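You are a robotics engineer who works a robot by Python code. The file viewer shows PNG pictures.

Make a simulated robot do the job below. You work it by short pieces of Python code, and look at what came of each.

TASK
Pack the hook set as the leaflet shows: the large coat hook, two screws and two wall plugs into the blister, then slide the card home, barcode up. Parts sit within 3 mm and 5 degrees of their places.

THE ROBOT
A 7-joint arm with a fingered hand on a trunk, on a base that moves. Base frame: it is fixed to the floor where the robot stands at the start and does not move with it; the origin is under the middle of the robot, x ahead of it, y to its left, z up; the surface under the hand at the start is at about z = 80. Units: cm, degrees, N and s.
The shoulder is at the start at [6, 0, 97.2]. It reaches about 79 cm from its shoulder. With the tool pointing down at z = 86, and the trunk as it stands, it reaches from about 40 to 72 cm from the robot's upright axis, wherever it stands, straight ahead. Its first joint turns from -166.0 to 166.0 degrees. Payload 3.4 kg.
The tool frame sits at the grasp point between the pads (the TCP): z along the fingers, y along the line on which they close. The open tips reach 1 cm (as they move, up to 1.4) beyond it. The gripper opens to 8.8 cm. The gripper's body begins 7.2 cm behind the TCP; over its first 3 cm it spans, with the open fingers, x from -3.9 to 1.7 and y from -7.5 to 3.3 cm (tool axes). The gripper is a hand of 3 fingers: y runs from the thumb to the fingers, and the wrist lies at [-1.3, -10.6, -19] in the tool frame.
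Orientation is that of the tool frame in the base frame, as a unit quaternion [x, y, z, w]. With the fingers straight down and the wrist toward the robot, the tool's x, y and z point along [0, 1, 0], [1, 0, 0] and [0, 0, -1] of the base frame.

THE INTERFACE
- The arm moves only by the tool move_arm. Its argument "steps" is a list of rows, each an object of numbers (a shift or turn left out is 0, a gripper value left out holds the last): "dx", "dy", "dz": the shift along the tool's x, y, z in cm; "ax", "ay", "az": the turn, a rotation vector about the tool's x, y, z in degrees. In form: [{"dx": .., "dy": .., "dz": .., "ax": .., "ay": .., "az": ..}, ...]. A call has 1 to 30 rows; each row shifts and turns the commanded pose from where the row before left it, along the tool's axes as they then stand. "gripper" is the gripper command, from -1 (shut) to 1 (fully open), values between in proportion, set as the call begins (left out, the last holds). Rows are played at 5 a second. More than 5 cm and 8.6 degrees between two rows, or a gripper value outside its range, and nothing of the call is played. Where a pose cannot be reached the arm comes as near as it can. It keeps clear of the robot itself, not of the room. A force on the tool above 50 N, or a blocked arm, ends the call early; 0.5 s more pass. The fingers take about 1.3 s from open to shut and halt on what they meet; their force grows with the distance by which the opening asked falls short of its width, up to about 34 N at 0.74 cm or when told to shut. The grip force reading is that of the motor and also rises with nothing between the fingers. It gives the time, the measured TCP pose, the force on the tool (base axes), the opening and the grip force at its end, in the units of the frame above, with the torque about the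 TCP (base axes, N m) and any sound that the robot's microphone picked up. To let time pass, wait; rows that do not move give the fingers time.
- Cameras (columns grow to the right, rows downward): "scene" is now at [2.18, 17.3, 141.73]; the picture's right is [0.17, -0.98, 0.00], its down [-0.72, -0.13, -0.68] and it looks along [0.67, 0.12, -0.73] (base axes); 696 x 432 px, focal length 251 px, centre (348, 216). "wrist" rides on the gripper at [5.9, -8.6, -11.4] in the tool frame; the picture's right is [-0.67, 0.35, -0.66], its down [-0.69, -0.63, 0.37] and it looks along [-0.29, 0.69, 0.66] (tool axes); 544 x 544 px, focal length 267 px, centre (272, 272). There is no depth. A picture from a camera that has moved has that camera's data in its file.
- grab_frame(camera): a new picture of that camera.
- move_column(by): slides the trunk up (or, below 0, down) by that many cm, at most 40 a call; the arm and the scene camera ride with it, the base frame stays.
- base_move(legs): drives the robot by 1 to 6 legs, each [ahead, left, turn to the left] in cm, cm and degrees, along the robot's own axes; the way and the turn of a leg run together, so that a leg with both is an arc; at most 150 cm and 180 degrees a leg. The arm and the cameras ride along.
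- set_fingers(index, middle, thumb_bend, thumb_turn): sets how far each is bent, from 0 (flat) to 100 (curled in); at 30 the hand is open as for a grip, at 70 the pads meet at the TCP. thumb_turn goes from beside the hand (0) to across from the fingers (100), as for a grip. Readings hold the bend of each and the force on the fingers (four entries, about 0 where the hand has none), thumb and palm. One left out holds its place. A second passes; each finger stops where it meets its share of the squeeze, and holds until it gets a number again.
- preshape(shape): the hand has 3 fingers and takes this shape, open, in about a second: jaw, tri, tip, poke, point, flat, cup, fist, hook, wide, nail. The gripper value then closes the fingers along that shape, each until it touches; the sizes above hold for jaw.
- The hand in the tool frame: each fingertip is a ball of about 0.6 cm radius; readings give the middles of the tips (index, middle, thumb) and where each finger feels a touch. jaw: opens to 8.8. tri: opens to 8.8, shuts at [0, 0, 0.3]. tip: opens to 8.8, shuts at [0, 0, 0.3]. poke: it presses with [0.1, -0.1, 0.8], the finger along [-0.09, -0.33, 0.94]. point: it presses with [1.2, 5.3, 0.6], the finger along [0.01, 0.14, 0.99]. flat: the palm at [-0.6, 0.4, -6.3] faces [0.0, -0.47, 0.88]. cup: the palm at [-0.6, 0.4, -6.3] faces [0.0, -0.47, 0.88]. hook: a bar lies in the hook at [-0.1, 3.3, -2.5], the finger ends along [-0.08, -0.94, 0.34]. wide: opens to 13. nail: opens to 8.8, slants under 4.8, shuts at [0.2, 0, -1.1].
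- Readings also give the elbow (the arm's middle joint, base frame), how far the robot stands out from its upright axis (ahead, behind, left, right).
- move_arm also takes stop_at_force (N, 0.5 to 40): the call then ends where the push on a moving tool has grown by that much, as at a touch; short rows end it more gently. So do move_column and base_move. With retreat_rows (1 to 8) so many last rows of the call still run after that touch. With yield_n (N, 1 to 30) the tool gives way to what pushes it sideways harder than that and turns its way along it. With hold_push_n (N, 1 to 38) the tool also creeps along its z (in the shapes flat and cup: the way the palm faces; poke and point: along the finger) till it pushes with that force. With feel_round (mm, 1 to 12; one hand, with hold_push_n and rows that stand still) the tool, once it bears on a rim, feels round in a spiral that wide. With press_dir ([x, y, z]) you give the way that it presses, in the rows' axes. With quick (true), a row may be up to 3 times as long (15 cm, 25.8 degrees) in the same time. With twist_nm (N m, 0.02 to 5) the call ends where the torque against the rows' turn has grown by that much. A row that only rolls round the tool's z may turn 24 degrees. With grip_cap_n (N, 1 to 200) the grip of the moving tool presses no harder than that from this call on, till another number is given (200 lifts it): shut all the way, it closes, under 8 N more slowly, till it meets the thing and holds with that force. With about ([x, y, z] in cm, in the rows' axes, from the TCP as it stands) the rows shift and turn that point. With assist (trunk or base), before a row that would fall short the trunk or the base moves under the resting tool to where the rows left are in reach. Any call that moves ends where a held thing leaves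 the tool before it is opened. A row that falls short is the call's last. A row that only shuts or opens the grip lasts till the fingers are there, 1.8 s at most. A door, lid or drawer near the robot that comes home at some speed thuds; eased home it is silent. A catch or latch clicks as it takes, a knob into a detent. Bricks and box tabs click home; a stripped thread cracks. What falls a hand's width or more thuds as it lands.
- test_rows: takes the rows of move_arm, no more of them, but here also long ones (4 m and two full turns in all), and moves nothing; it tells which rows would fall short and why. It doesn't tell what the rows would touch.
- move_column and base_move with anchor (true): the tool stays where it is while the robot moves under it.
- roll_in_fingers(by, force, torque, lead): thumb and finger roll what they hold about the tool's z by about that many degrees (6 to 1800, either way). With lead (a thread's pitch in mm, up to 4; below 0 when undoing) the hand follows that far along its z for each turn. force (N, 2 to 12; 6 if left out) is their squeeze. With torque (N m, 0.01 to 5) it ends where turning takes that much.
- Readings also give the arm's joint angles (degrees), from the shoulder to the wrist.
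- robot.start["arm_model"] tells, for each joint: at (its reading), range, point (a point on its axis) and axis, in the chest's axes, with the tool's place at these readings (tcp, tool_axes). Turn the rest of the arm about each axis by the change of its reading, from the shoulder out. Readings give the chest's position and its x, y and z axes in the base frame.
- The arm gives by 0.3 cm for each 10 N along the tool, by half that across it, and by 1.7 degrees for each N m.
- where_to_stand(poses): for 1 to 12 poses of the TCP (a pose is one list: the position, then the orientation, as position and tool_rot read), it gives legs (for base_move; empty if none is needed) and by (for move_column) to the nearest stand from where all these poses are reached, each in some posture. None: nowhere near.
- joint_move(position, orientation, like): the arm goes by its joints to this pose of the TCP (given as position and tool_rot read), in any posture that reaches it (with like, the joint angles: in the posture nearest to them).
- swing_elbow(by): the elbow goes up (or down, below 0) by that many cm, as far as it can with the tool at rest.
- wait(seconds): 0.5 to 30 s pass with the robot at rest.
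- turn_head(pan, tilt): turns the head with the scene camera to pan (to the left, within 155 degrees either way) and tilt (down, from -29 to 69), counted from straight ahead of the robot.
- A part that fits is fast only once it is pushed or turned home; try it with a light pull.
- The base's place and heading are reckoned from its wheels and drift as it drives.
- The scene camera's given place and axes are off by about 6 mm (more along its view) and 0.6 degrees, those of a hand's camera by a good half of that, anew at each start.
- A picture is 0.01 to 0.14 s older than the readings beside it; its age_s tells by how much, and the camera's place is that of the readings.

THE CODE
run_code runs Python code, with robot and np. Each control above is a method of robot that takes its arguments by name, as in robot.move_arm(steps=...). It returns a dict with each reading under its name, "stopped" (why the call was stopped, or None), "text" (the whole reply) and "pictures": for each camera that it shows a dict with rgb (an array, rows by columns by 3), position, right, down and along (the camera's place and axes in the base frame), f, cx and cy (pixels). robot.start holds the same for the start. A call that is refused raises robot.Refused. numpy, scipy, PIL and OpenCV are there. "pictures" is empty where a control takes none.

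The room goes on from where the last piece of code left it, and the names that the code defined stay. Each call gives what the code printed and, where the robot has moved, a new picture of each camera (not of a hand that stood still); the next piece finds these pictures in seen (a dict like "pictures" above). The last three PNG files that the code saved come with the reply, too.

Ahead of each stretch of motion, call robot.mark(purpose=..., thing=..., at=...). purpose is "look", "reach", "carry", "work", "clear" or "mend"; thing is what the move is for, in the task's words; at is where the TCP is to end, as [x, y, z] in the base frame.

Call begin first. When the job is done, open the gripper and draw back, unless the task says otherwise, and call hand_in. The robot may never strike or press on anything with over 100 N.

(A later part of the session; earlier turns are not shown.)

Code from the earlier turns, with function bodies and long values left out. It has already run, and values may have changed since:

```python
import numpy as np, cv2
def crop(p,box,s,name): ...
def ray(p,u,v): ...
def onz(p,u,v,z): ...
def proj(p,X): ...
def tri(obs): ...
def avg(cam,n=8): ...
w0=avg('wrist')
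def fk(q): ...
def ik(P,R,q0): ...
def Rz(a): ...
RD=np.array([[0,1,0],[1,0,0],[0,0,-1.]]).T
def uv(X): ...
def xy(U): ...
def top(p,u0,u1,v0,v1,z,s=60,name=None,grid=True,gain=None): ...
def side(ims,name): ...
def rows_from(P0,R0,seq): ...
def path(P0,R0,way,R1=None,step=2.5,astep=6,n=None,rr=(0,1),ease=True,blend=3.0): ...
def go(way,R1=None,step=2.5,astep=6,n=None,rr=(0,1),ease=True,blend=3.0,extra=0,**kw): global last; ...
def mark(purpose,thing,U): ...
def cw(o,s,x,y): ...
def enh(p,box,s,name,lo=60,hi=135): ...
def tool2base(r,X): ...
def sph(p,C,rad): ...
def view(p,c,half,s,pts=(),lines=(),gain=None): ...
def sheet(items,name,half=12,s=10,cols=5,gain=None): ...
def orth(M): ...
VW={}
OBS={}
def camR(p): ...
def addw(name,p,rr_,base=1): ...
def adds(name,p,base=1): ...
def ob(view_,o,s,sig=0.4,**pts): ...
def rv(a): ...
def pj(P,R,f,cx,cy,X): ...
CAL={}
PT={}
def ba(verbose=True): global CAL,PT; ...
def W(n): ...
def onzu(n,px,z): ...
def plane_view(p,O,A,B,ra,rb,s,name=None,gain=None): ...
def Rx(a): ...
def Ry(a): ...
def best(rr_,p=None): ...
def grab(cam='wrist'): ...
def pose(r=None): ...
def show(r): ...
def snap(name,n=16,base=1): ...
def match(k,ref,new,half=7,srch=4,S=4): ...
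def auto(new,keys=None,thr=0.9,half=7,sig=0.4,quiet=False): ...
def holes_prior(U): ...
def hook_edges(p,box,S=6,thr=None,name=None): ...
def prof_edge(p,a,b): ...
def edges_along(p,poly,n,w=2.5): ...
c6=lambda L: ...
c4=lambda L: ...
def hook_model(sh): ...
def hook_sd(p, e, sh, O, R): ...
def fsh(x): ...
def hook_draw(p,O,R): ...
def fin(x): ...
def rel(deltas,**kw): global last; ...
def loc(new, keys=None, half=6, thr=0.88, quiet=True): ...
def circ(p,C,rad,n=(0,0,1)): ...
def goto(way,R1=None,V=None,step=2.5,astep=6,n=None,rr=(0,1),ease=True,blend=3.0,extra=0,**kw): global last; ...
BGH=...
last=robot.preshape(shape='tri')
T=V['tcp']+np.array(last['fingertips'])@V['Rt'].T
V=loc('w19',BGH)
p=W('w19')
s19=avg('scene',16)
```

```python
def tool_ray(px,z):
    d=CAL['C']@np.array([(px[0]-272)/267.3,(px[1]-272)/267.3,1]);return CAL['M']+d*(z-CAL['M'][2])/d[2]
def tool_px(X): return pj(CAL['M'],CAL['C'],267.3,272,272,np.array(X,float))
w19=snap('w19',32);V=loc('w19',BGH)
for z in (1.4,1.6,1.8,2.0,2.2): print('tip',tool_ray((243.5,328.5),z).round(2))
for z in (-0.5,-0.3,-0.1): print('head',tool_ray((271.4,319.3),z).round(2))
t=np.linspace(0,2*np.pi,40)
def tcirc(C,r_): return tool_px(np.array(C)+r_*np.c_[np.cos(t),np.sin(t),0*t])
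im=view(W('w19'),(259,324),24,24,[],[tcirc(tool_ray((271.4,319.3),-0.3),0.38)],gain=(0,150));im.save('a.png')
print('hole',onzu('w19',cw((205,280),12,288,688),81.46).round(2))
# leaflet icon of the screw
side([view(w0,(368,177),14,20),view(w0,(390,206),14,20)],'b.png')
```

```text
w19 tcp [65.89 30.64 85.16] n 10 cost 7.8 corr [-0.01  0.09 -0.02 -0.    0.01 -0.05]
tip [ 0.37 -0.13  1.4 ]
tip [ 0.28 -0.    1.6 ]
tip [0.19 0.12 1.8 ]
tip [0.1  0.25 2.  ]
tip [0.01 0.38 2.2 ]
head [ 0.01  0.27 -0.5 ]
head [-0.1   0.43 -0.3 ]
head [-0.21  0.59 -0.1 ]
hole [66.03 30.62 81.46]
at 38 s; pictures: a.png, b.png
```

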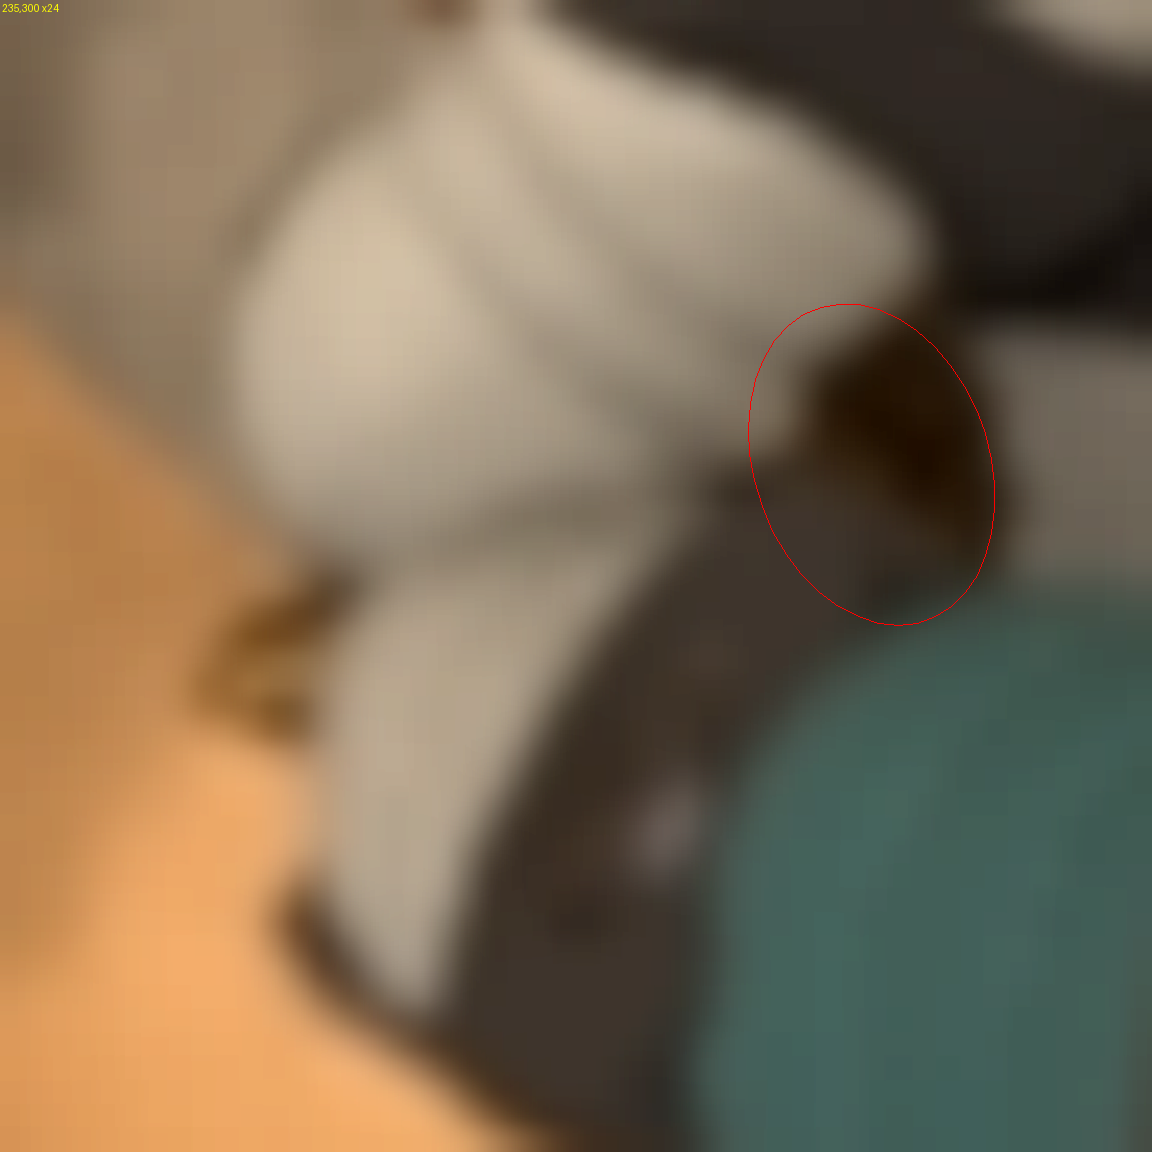

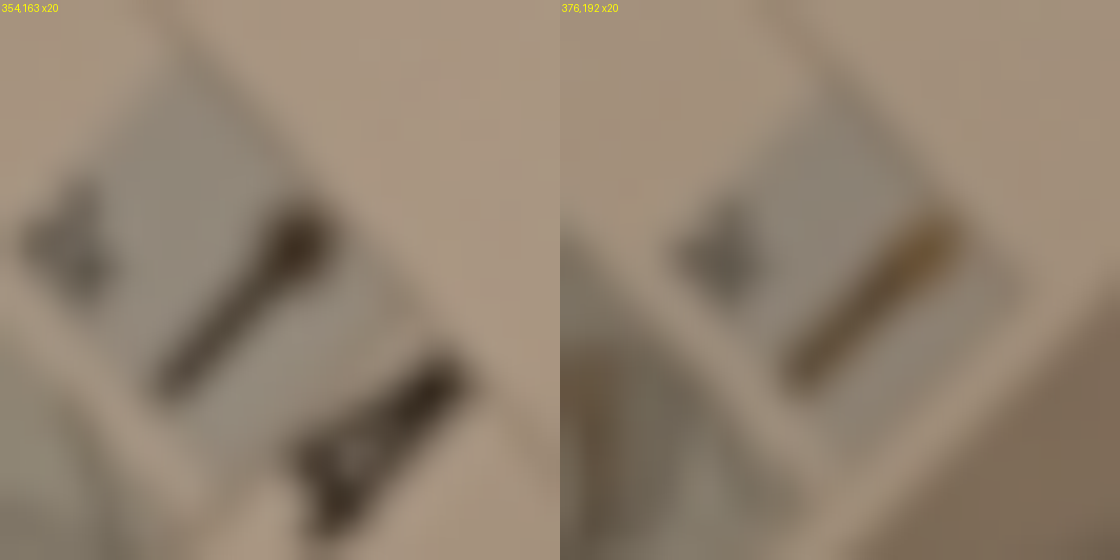

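```python
ims=[top(W(n),60.5,65,12.3,15.3,87.7,130,gain=(65,130)) for n in ('w2','w6','w8')]
side(ims,'a.png')
ims=[top(W(n),60.5,65,4.3,7.3,87.7,130,gain=(65,130)) for n in ('w1','w6','w8')]
side(ims,'b.png')
for n in ('w1','w2','w6','w8'): print(n,uv(W(n)['position']).round(2))
plane_view(W('w15'),(0,14.5,0),(1,0,0),(0,0,1),(60,73),(84,89),90,'c.png',gain=(50,120))
```

```text
w1 [ 45.88  16.05 119.85]
w2 [ 53.32  15.5  105.06]
w6 [ 55.93  16.27 103.06]
w8 [56.96 16.46 99.22]
at 38 s; pictures: a.png, b.png, c.png
```

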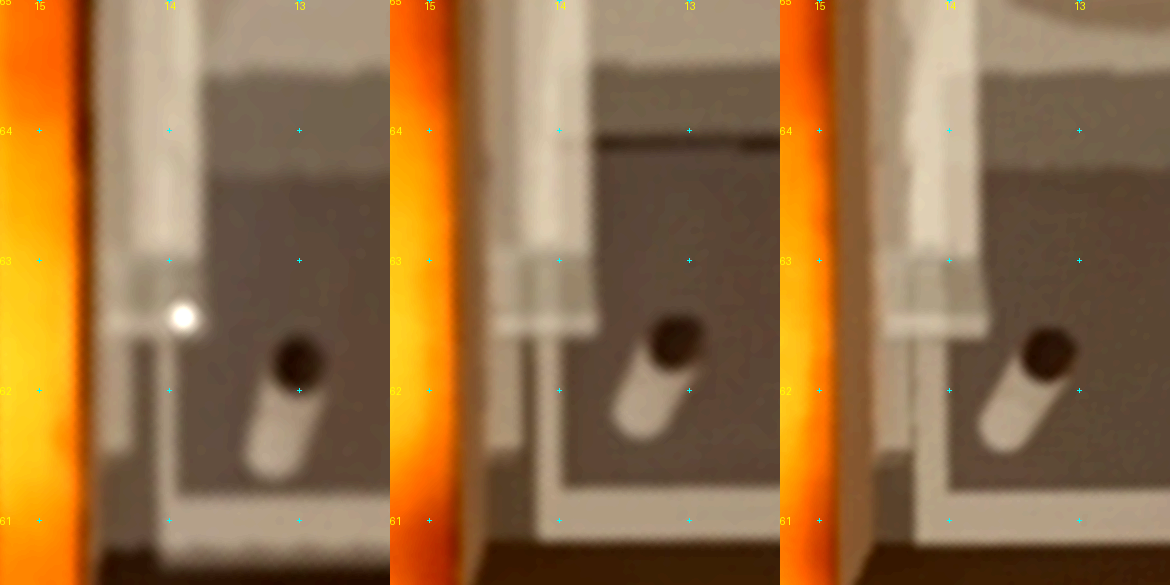

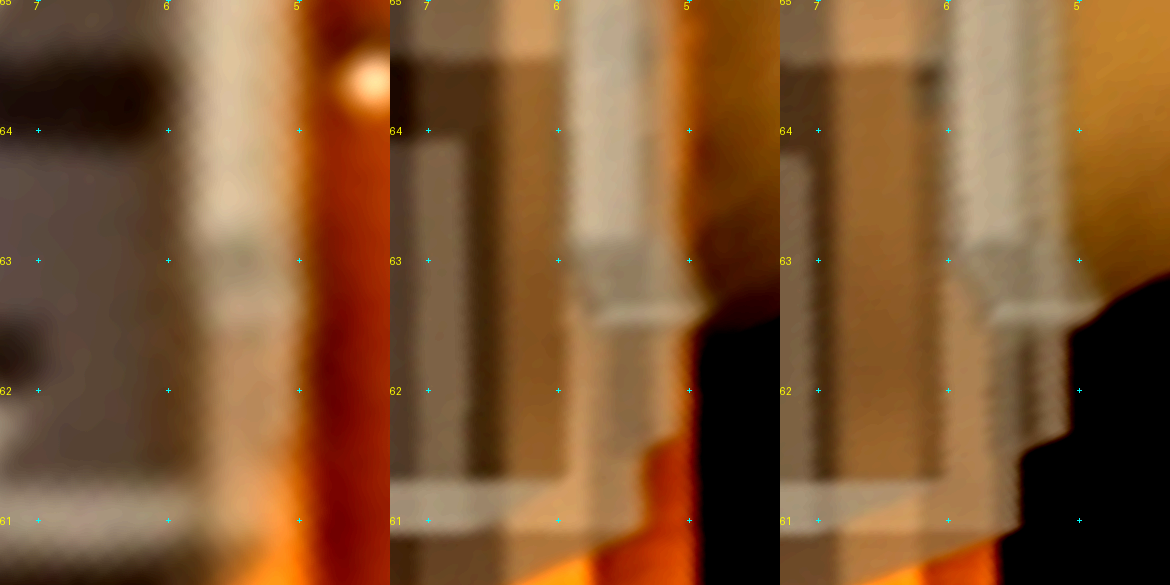

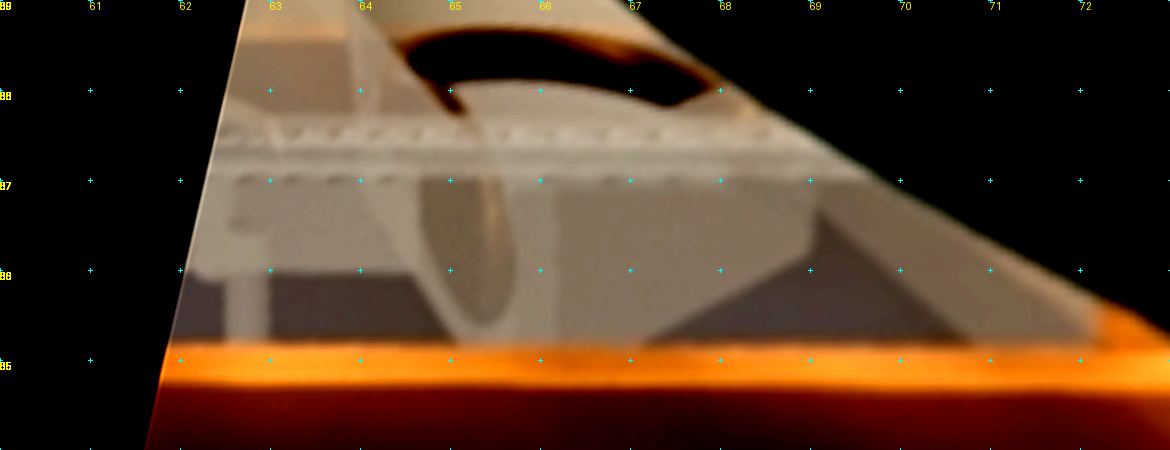

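```python
BOX=[((60,61.42),(5,14.6),(84,87.25)),((64.77,72),(5,14.6),(84,87.25)),((60,72),(13.91,14.65),(84,87.25)),((60,72),(4.95,5.7),(84,87.25)),
     ((63.0,72),(13.75,14.65),(87.4,87.7)),((62.45,63.0),(13.75,14.65),(87.55,87.92)),((61.6,72),(14.3,14.65),(87,87.6)),
     ((63.0,72),(4.95,5.85),(87.4,87.7)),((62.45,63.0),(4.95,5.85),(87.55,87.92)),((61.6,72),(4.95,5.3),(87,87.6)),((60,72),(5,14.6),(80,85.94))]
BX=np.array(BOX,float)
def bdist(P,extra=()):
    B=np.r_[BX,np.array(extra,float).reshape(-1,3,2)]
    d=np.maximum(np.maximum(B[None,:,:,0]-P[:,None,:],P[:,None,:]-B[None,:,:,1]),0)
    return np.linalg.norm(d,axis=2).min(1)
def fing(tips):
    out=[];rad=[]
    for i,tp in enumerate(tips):
        sl=np.radians(33 if i<2 else -36);dv=np.array([0,np.sin(sl),-np.cos(sl)])
        for s_ in np.linspace(0,1.6,9): out.append(np.array(tp)+dv*s_);rad.append(0.58 if (s_<0.8 or i<2) else 0.72)
    return np.array(out),np.array(rad)
def place_pose(h,d,yaw,a,b,tip,head):
    R=Rx(a)@Ry(b)@Rz(yaw)@RD
    ax=(np.array(tip)-np.array(head));ax/=np.linalg.norm(ax)
    return np.array(h)-R@(np.array(tip)-ax*d),R
def clear(h,d,yaw,a,b,tips,tip,head,extra=()):
    P,R=place_pose(h,d,yaw,a,b,tip,head);F,rad=fing(tips)
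    return (bdist(P+F@R.T,extra)-rad).reshape(3,-1).min(1)
tips=[(0.67,0.33,0.3),(-0.76,0.33,0.27),(0,-0.56,0.1)];tip=(0.03,0.33,2.13);head=(-0.04,0.37,-0.37)
for d in (0.5,0.7,0.9,1.1):
    for tl in (0,3,5):
        bestc=max(((clear(PT['h1'],d,y,a,b,tips,tip,head).min(),y,round(a,1),round(b,1)) for y in range(-90,95,5) for a,b in [(tl*np.cos(t),tl*np.sin(t)) for t in np.radians(np.arange(0,360,30))]))
        print(d,tl,np.round(bestc,2),clear(PT['h1'],d,*bestc[1:],tips,tip,head).round(2))
```

```text
0.5 0 [-7.e-02  9.e+01  0.e+00  0.e+00] [-0.07  0.06  0.95]
0.5 3 [4.e-02 9.e+01 3.e+00 0.e+00] [0.04 0.17 0.9 ]
0.5 5 [ 0.12 90.    5.    0.  ] [0.12 0.24 0.86]
0.7 0 [ -0.07 -30.     0.     0.  ] [-0.07  0.58 -0.07]
0.7 3 [-1.e-02 -3.e+01  3.e+00  0.e+00] [-0.01  0.54 -0.01]
0.7 5 [  0.03 -30.     5.     0.  ] [0.03 0.52 0.04]
0.9 0 [ -0.07 -30.     0.     0.  ] [-0.01  0.38 -0.07]
0.9 3 [-2.0e-02 -2.5e+01  1.5e+00  2.6e+00] [-0.02  0.38  0.  ]
0.9 5 [ 2.0e-02 -2.5e+01  4.3e+00  2.5e+00] [0.04 0.34 0.02]
1.1 0 [ -0.18 -30.     0.     0.  ] [ 0.    0.18 -0.18]
1.1 3 [ -0.11 -30.     1.5    2.6 ] [ 0.02  0.18 -0.11]
1.1 5 [ -0.06 -25.     2.5    4.3 ] [ 0.01  0.17 -0.07]
at 38 s; pictures: none, as the robot has not moved
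```

```python
Pd,Rd=place_pose(PT['h1'],0.8,-28,3.5,2.0,tip,head);print(Pd,clear(PT['h1'],0.8,-28,3.5,2.0,tips,tip,head))
Ph,_=place_pose(PT['h1'],-1.3,-28,3.5,2.0,tip,head)
mark('carry','first screw',Pd)
goto([(65.6,28.5,89),(63.8,18,91.3),Ph+[0,0,1.8],Ph],Rd,V=VW['w19'],step=1.3,rr=(0.1,0.8),blend=2.5)
w20=snap('w20',24)
BGB=['lidNR','lidFR','lidNRb','red','d1','d2','d3','d4','cr','d5','hoSR','hoFR','jigSL','jigFL','h2','h3','h4','bkSL','p2']
V=loc('w20',BGB)
p=W('w20')
view(p,(240,350),70,8,[proj(p,xy(PT[k]))[0] for k in ('h1','h2','h3','h4')],gain=(10,150)).save('a.png')
```

```text
[62.82060575 12.81197137 87.28596957] [ 0.0171046   0.4484924  -0.00555165]
t 42.2 uvz [63.06 12.34 89.3 ] rot vs down [  2.9   2.9 -27.8] F [-0.2  0.3 -0.2] T [0.0, 0.0, -0.01] gap 0.16 grip 2.9 stopped None
  tips [[0.67, 0.32, 0.32], [-0.73, 0.38, 0.22], [-0.03, -0.56, 0.05]] ff [0.4, 0.4, 0.0, 0.0, 0.5, 0.1] q [-18.9, 29.1, -31.4, 89.4, 7.0, 33.2, 18.9] chest z 97.1
  >> touch: [[0.16, 0.39, 0.06], [-0.32, 0.36, 0.01], [0.02, 0.16, -0.01]]
w20 tcp [63.06 12.35 89.3 ] n 11 cost 12.1 corr [ 0.    0.01  0.   -0.01  0.01  0.07]
at 42 s; pictures: scene, wrist, a.png
```

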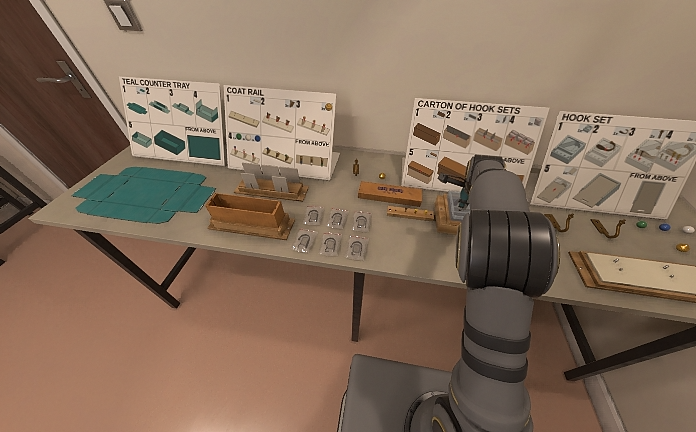

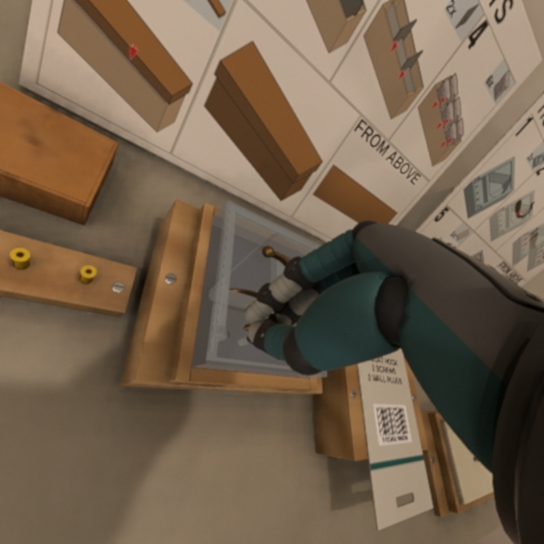

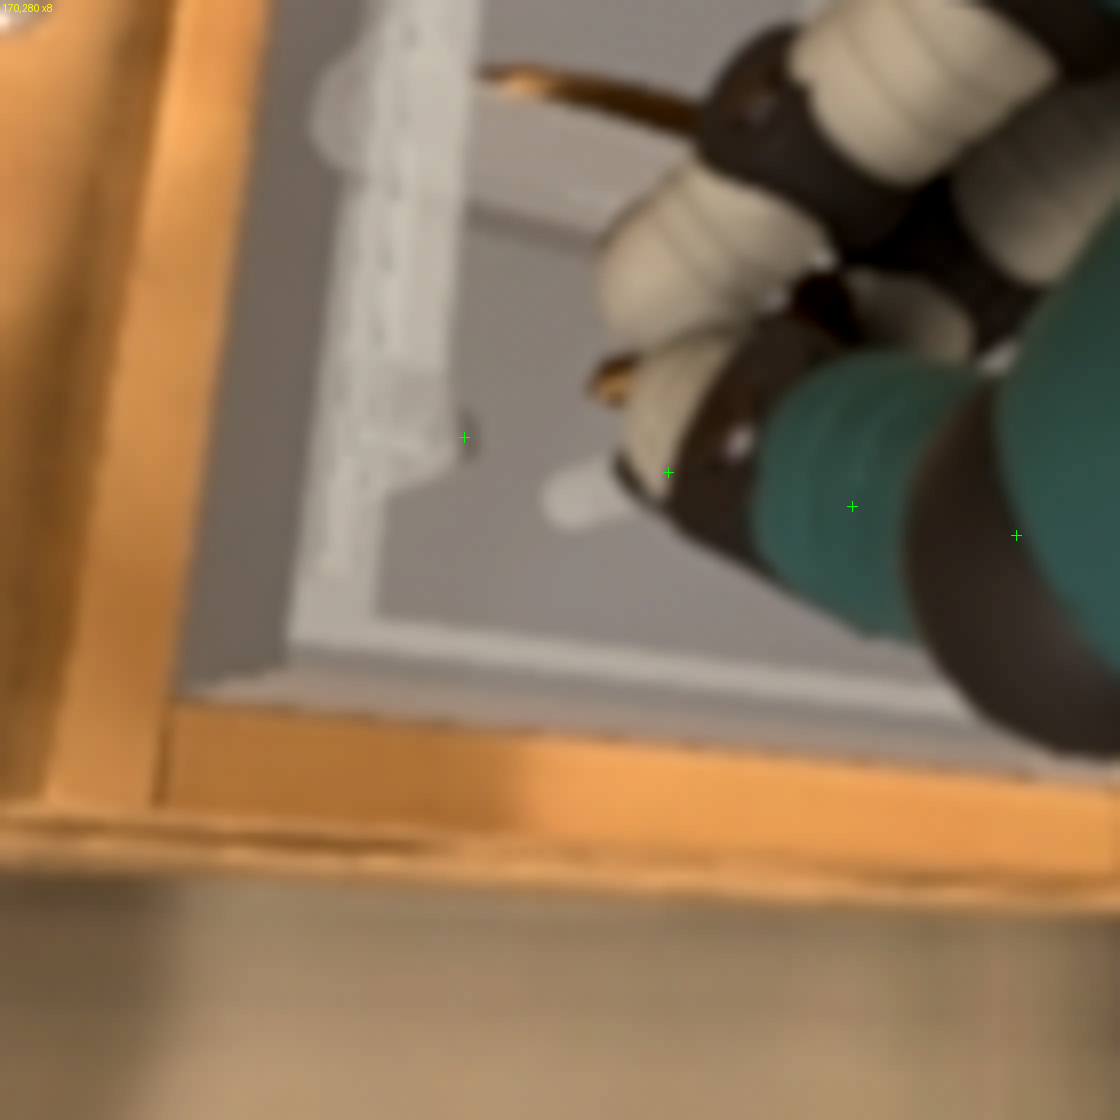

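```python
for k in ('h2','h3','h4'): OBS[k].pop('w20',None)
auto('w20',['p1','jigSL','jigFL','blFL','hoSR','bkSL','bkSR'],thr=0.8)
ob('w20',(170,280),8,0.6,h1=(457,436))
OBS['lidNLb'].pop('w11',None)
for n in ('w5','s6','w9','w12','w13','w14','w16','w17','w18'):
    OLD=globals().setdefault('OLDV',{});OLD[n]=VW.pop(n)
    for k in OBS: OBS[k].pop(n,None)
ba(['h1','h2','h3','h4','blFL','jigSL','s2','p1','p2','bkSL'])
V=VW['w20']
print(tool_ray((243.6,328.5),2.1),V['tcp']+V['Rt']@tool_ray((243.6,328.5),2.1))
view(W('w20'),(240,330),24,24,[proj(W('w20'),xy(PT['h1']))[0]],[circ(W('w20'),PT['h1'],0.25)],gain=(30,130)).save('a.png')
top(W('w20'),59,73,3,17,87.25,70,'b.png',gain=(40,140))
```

```text
w20 p1:[0.4, 0.1] jigSL:[-1.4, -1.0] jigFL:[-0.9, -0.2] hoSR:[-0.7, -0.2]
cost 91.0 mount [  6.    -8.22 -11.21] [0.04 0.06 0.06] rot [ 0.3  -0.18  0.11] scene [ 0.1   0.17 -0.09 -0.24 -0.04  0.07] base [0.06 0.11 0.14]
tip err [[-0.4, -0.4], [-0.1, -0.3], [0.7, 0.3], [-0.0, 0.1], [-0.2, 0.2], [1.3, 0.9]]
w0 tcp [ 45.91 -21.81 108.62] d [ 0.01  0.   -0.01 -0.   -0.   -0.01] {}
w1 tcp [ 54.11  10.09 108.65] d [ 0.01 -0.03  0.03  0.02 -0.01  0.02] {}
w2 tcp [61.55  9.53 93.86] d [-0.08 -0.01 -0.03 -0.01  0.03 -0.01] {}
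w3 tcp [51.47 25.51 87.62] d [-0.01 -0.05  0.01 -0.    0.01 -0.01] {'lidNR': [-0.4, 0.9]}
s0 tcp [  6.84  16.16 141.73] d [-0.01 -0.   -0.   -0.    0.02  0.  ] {'blFR': [-0.9, 0.2]}
s1 tcp [  6.08  35.99 141.75] d [ 0.01  0.    0.    0.01 -0.02 -0.  ] {}
w4 tcp [50.88 30.13 82.01] d [ 0.03  0.03 -0.03  0.    0.04 -0.  ] {}
w6 tcp [64.85 11.38 91.86] d [ 0.02  0.05 -0.01  0.01  0.   -0.04] {}
w7 tcp [65.85 11.44 89.54] d [ 0.04 -0.04 -0.01  0.   -0.02 -0.04] {}
w8 tcp [65.9  11.64 88.  ] d [-0.01  0.01  0.04  0.01 -0.02  0.03] {}
w10 tcp [65.66 11.51 88.37] d [-0.01  0.05  0.02  0.01 -0.03  0.02] {}
w11 tcp [66.06 30.52 86.54] d [-0.   -0.02 -0.02 -0.   -0.01  0.01] {}
w15 tcp [66.14 30.73 85.1 ] d [-0.   -0.05 -0.   -0.02 -0.   -0.02] {}
w19 tcp [65.89 30.62 85.15] d [-0.    0.07 -0.03  0.    0.01 -0.02] {'d1': [-0.4, 0.9]}
w20 tcp [63.05 12.35 89.34] d [-0.    0.    0.04 -0.01  0.01  0.06] {}
s2 [66.09 27.42 82.77] [0.06 0.04 0.07]
p1 [66.09 24.17 82.84] [0.06 0.04 0.07]
p2 [66.11 20.98 82.84] [0.06 0.03 0.07]
jigSL [66.62 16.47 83.97] [0.08 0.03 0.11]
h1 [63.09 12.74 85.9 ] [0.07 0.03 0.1 ]
h2 [63.11 10.78 85.91] [0.07 0.04 0.1 ]
h3 [63.13  8.78 85.9 ] [0.07 0.04 0.1 ]
h4 [63.14  6.8  85.9 ] [0.08 0.05 0.1 ]
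blFL [71.84 14.61 87.75] [0.23 0.06 0.22]
bkSL [60.21 -1.27 84.52] [0.11 0.07 0.16]
[0.05273746 0.31946973 2.1       ] [63.2847852  12.37259044 87.22885212]
at 42 s; pictures: a.png, b.png
```

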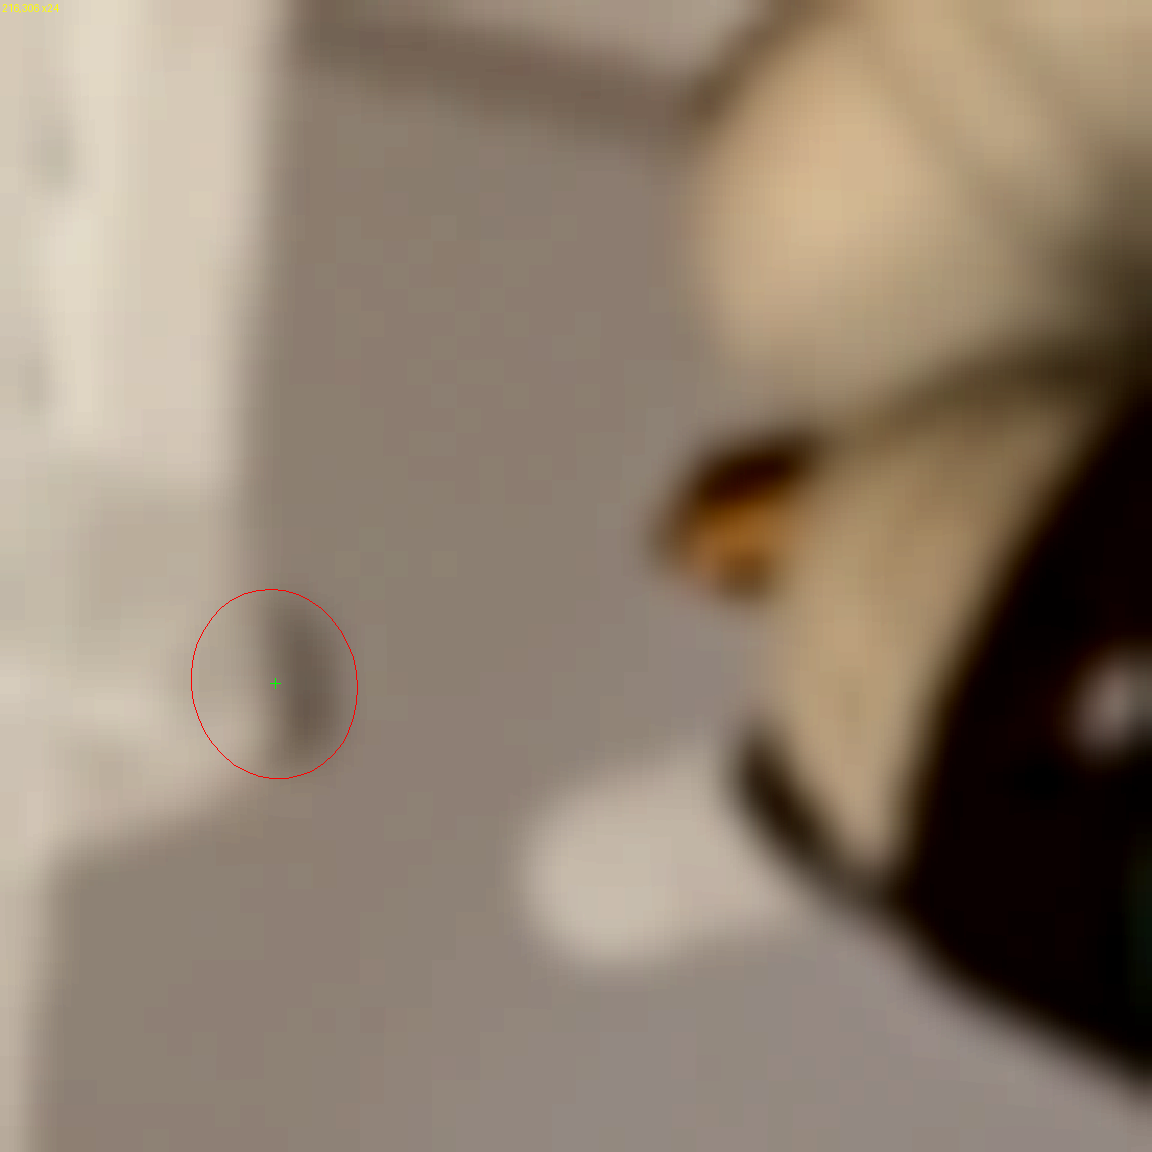

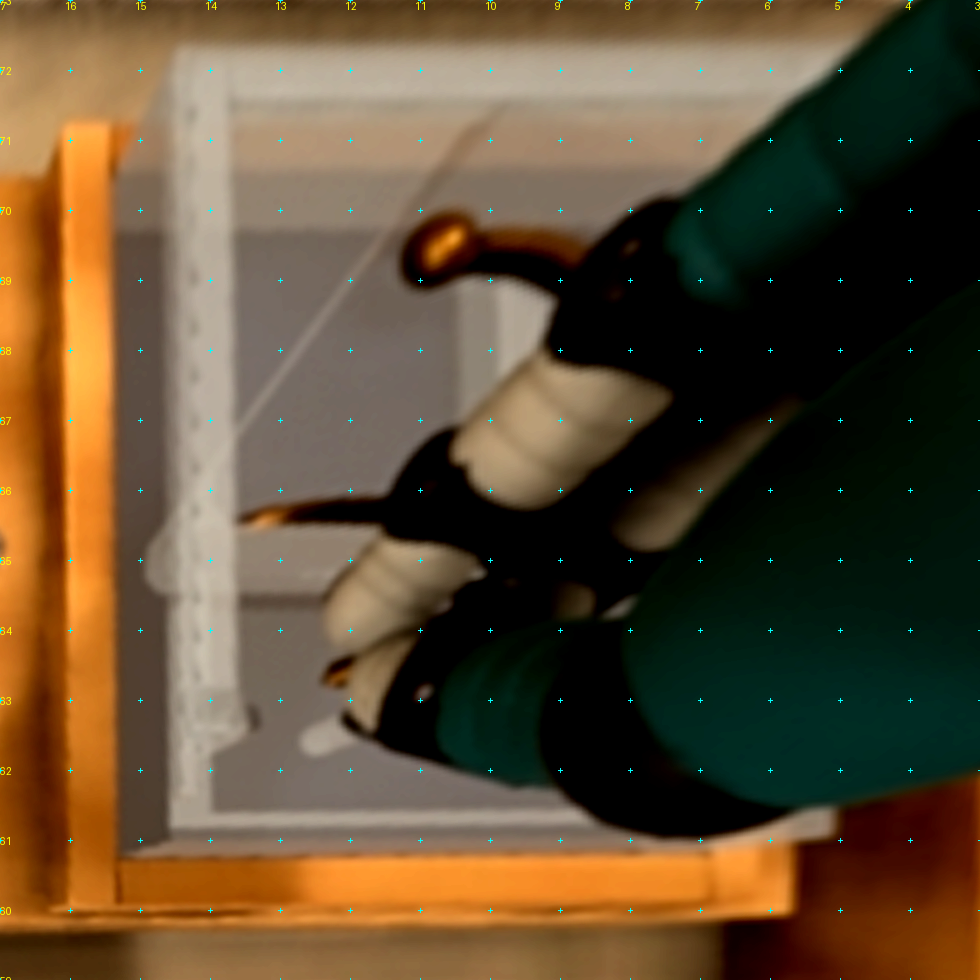

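```python
tip=tool_ray((243.1,328.7),2.12);print(tip)
d=PT['h1']+[0.01,-0.02,0.25]-(V['tcp']+V['Rt']@tip);print(d)
rel([(d[0]*0.5,d[1]*0.4,d[2]*0.35),(d[0]*0.4,d[1]*0.4,d[2]*0.35),(d[0]*0.1,d[1]*0.2,d[2]*0.3)])
w21=snap('w21',24)
BGB=['lidNR','lidFR','lidNRb','red','d1','d2','d3','d4','cr','d5','hoSR','hoFR','jigSL','jigFL','p1','p2']
V=loc('w21',BGB);print('tip',(V['tcp']+V['Rt']@tip).round(2),PT['h1'].round(2))
view(W('w21'),(245,328),24,24,[proj(W('w21'),xy(PT['h1']))[0]],[circ(W('w21'),PT['h1'],0.25)],gain=(30,130)).save('a.png')
```

```text
[0.0669081  0.29794834 2.12      ]
[-0.16828498  0.3228232  -1.05999097]
t 43.2 uvz [62.9  12.81 88.34] rot vs down [  2.8   2.8 -27.8] F [0.5 0.2 0.8] T [0.03, 0.05, -0.03] gap 0.16 grip 2.8 stopped None
  tips [[0.67, 0.32, 0.32], [-0.73, 0.38, 0.22], [-0.03, -0.56, 0.05]] ff [0.4, 0.5, 0.1, 0.0, 0.5, 0.0] q [-19.7, 29.5, -31.5, 90.9, 6.9, 31.4, 19.7] chest z 97.1
  >> touch: [[0.17, 0.38, -0.04], [-0.22, 0.43, 0.0], [0.04, 0.17, 0.03]]
w21 tcp [62.87 12.77 88.36] n 15 cost 7.2 corr [-0.01 -0.05  0.02 -0.    0.01  0.02]
tip [63.09 12.81 86.23] [63.09 12.74 85.9 ]
at 43 s; pictures: scene, wrist, a.png
```

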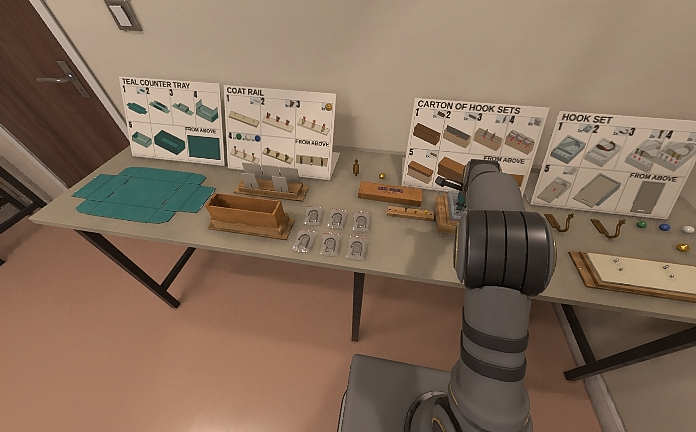

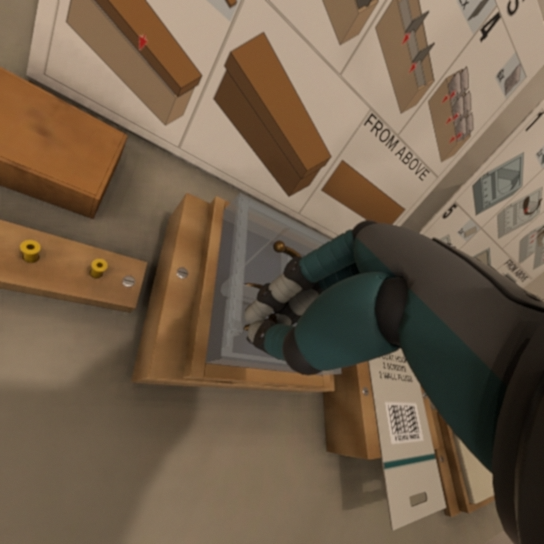

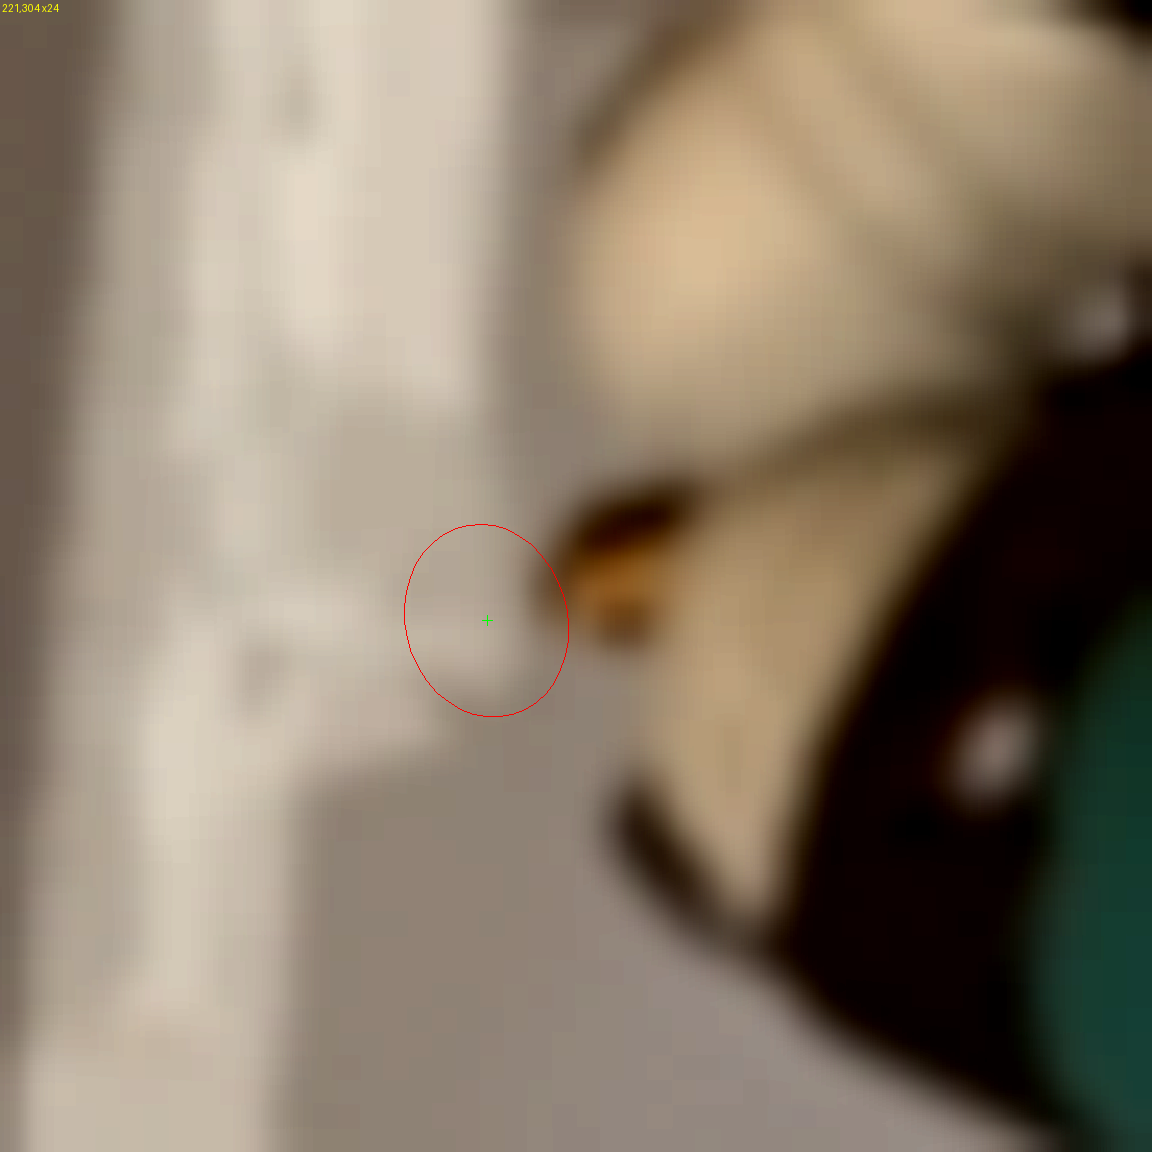

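```python
rel([(0,-0.1,-0.15),(0,-0.02,-0.2),(0,0,-0.2),(0,0,-0.12)],stop_at_force=1.5)
w22=snap('w22',24)
V=loc('w22',BGB);print('tip',(V['tcp']+V['Rt']@tip).round(2),PT['h1'].round(2))
side([view(W(n),(257,324),24,13,[proj(W(n),xy(PT['h1']))[0]],[circ(W(n),PT['h1'],0.25)],gain=(10,130)) for n in ('w21','w22')],'a.png')
```

```text
t 44.3 uvz [62.88 12.79 87.74] rot vs down [  2.8   2.8 -27.8] F [-0.7 -0.2  1.1] T [0.01, -0.02, -0.02] gap 0.16 grip 2.9 stopped None
  tips [[0.67, 0.32, 0.32], [-0.73, 0.38, 0.22], [-0.03, -0.56, 0.05]] ff [1.1, 0.4, 0.1, 0.0, 0.5, 0.0] q [-19.5, 30.0, -31.2, 91.3, 7.1, 30.5, 19.7] chest z 97.1
  >> touch: [[0.77, 0.21, 0.15], [-0.3, 0.41, 0.04], [0.0, 0.19, -0.02]]
w22 tcp [62.88 12.75 87.8 ] n 15 cost 6.8 corr [ 0.01 -0.04  0.06 -0.01 -0.    0.05]
tip [63.1  12.79 85.67] [63.09 12.74 85.9 ]
at 44 s; pictures: scene, wrist, a.png
```

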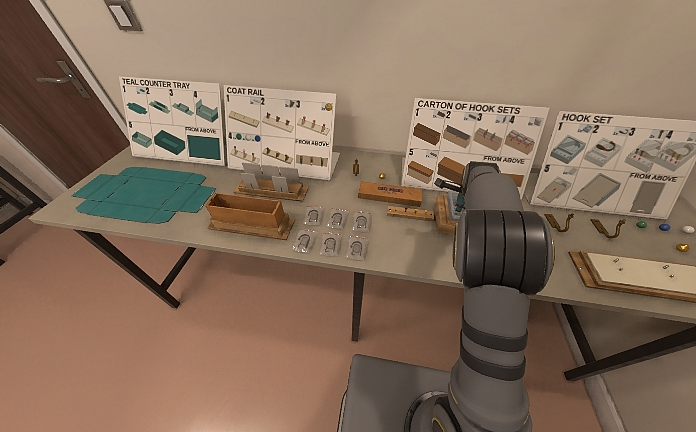

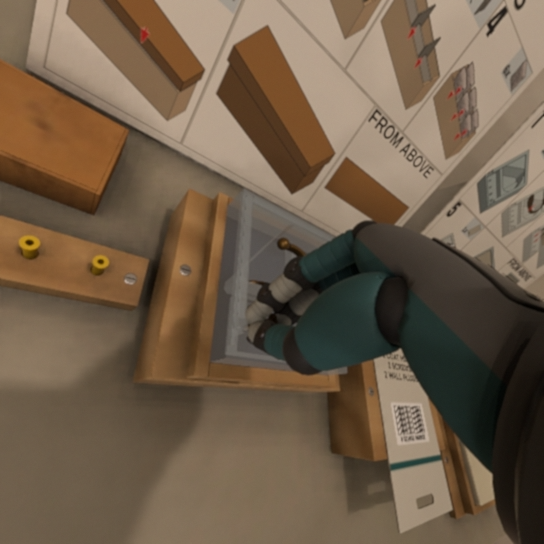

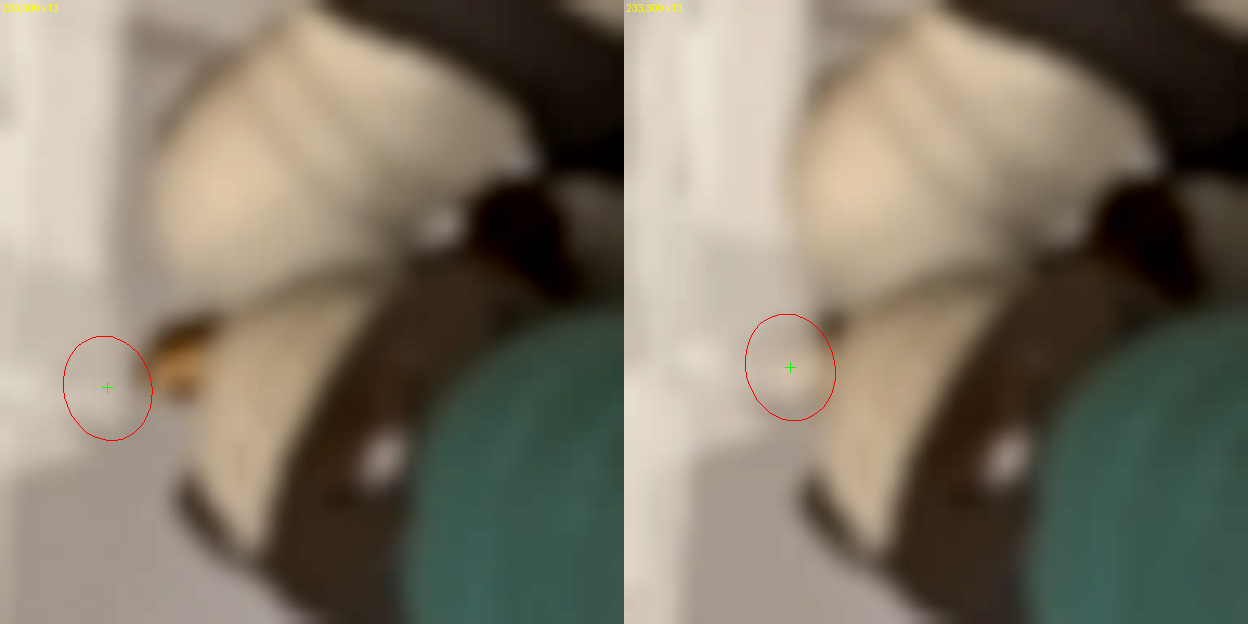

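```python
rel([(0.02,-0.12,-0.1),(0.02,-0.03,-0.18),(0,0,-0.18),(0,0,-0.14)],stop_at_force=2.0)
w23=snap('w23',24)
V=loc('w23',BGB);print('tip',(V['tcp']+V['Rt']@tip).round(2),PT['h1'].round(2),last['bend'])
side([view(W(n),(257,324),24,13,[proj(W(n),xy(PT['h1']))[0]],[circ(W(n),PT['h1'],0.25)],gain=(10,130)) for n in ('w22','w23')],'a.png')
```

```text
t 45.5 uvz [62.91 12.58 87.08] rot vs down [  2.8   2.9 -27.8] F [-0.6 -0.2  0.4] T [-0.01, 0.0, 0.02] gap 0.16 grip 3.2 stopped None
  tips [[0.67, 0.32, 0.32], [-0.73, 0.38, 0.22], [-0.03, -0.56, 0.05]] ff [0.6, 0.4, 0.1, 0.0, 0.4, 0.1] q [-18.8, 30.7, -30.7, 91.5, 7.6, 29.6, 19.2] chest z 97.1
  >> touch: [[0.28, 0.39, 0.11], [-0.37, 0.34, -0.16], [0.01, 0.11, 0.09]]
w23 tcp [62.93 12.54 87.15] n 14 cost 6.0 corr [ 0.03 -0.03  0.06 -0.01  0.01  0.05]
tip [63.15 12.59 85.02] [63.09 12.74 85.9 ] [71.0, 71.0, 68.0, 100.0]
at 45 s; pictures: scene, wrist, a.png
```

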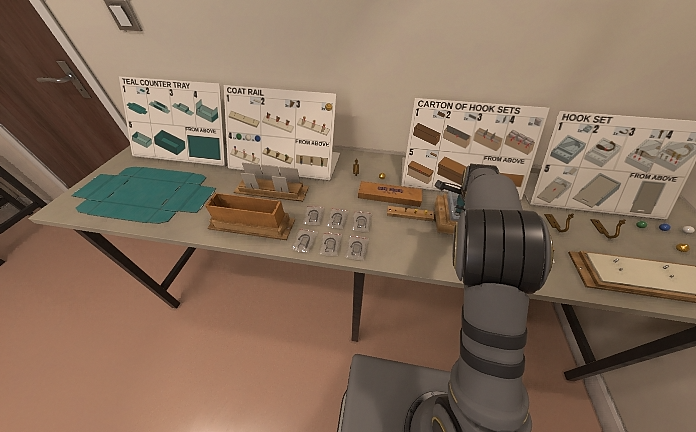

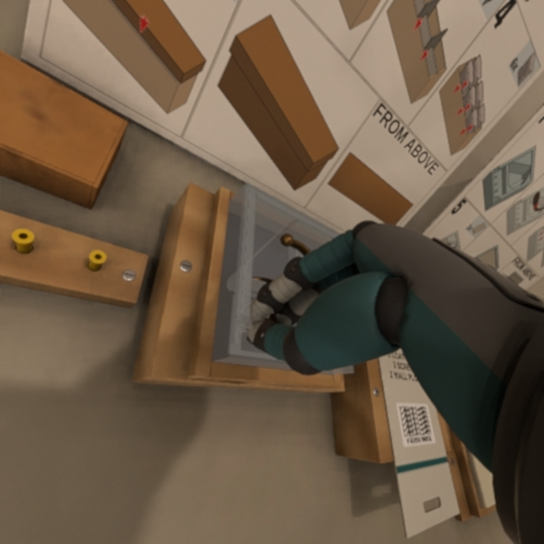

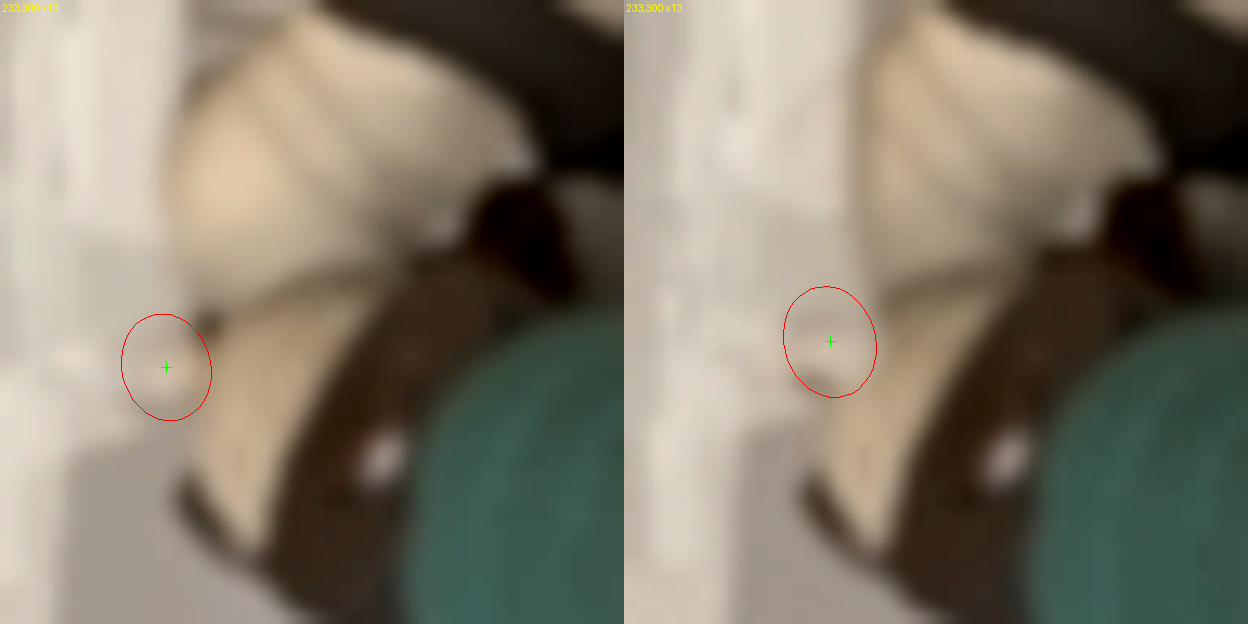

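```python
mark('clear','first screw',(62.9,12.55,87.15))
last=robot.set_fingers(index=66,middle=62,thumb_bend=66);show(last);print(last['bend'])
w24=snap('w24',24)
V=loc('w24',BGB)
side([view(W(n),(262,324),36,9,[proj(W(n),xy(PT['h1']))[0],proj(W(n),xy(PT['h1']+[0,0,1.0]))[0]],[circ(W(n),PT['h1'],0.25)],gain=(10,130)) for n in ('w23','w24')],'a.png')
```

```text
t 46.8 uvz [62.9  12.56 87.12] rot vs down [  2.8   2.9 -27.8] F [-1.1 -0.2  0.7] T [-0.02, -0.01, 0.0] gap 0.18 grip 0.1 stopped None
  tips [[0.8, 0.81, 0.31], [-0.71, 0.76, 0.24], [-0.02, -0.73, 0.16]] ff [0.2, 1.0, 0.0, 0.0, 0.0, 0.1] q [-18.8, 30.6, -30.7, 91.5, 7.5, 29.6, 19.2] chest z 97.1
  >> mean force: [-0.1, 0.45, 0.18]
  >> touch: [-, [-0.44, 2.49, 0.06], -]
[69.0, 69.0, 66.0, 100.0]
w24 tcp [62.87 12.57 87.19] n 14 cost 6.5 corr [-0.03  0.01  0.04 -0.01  0.02  0.04]
at 48 s; pictures: scene, wrist, a.png
```

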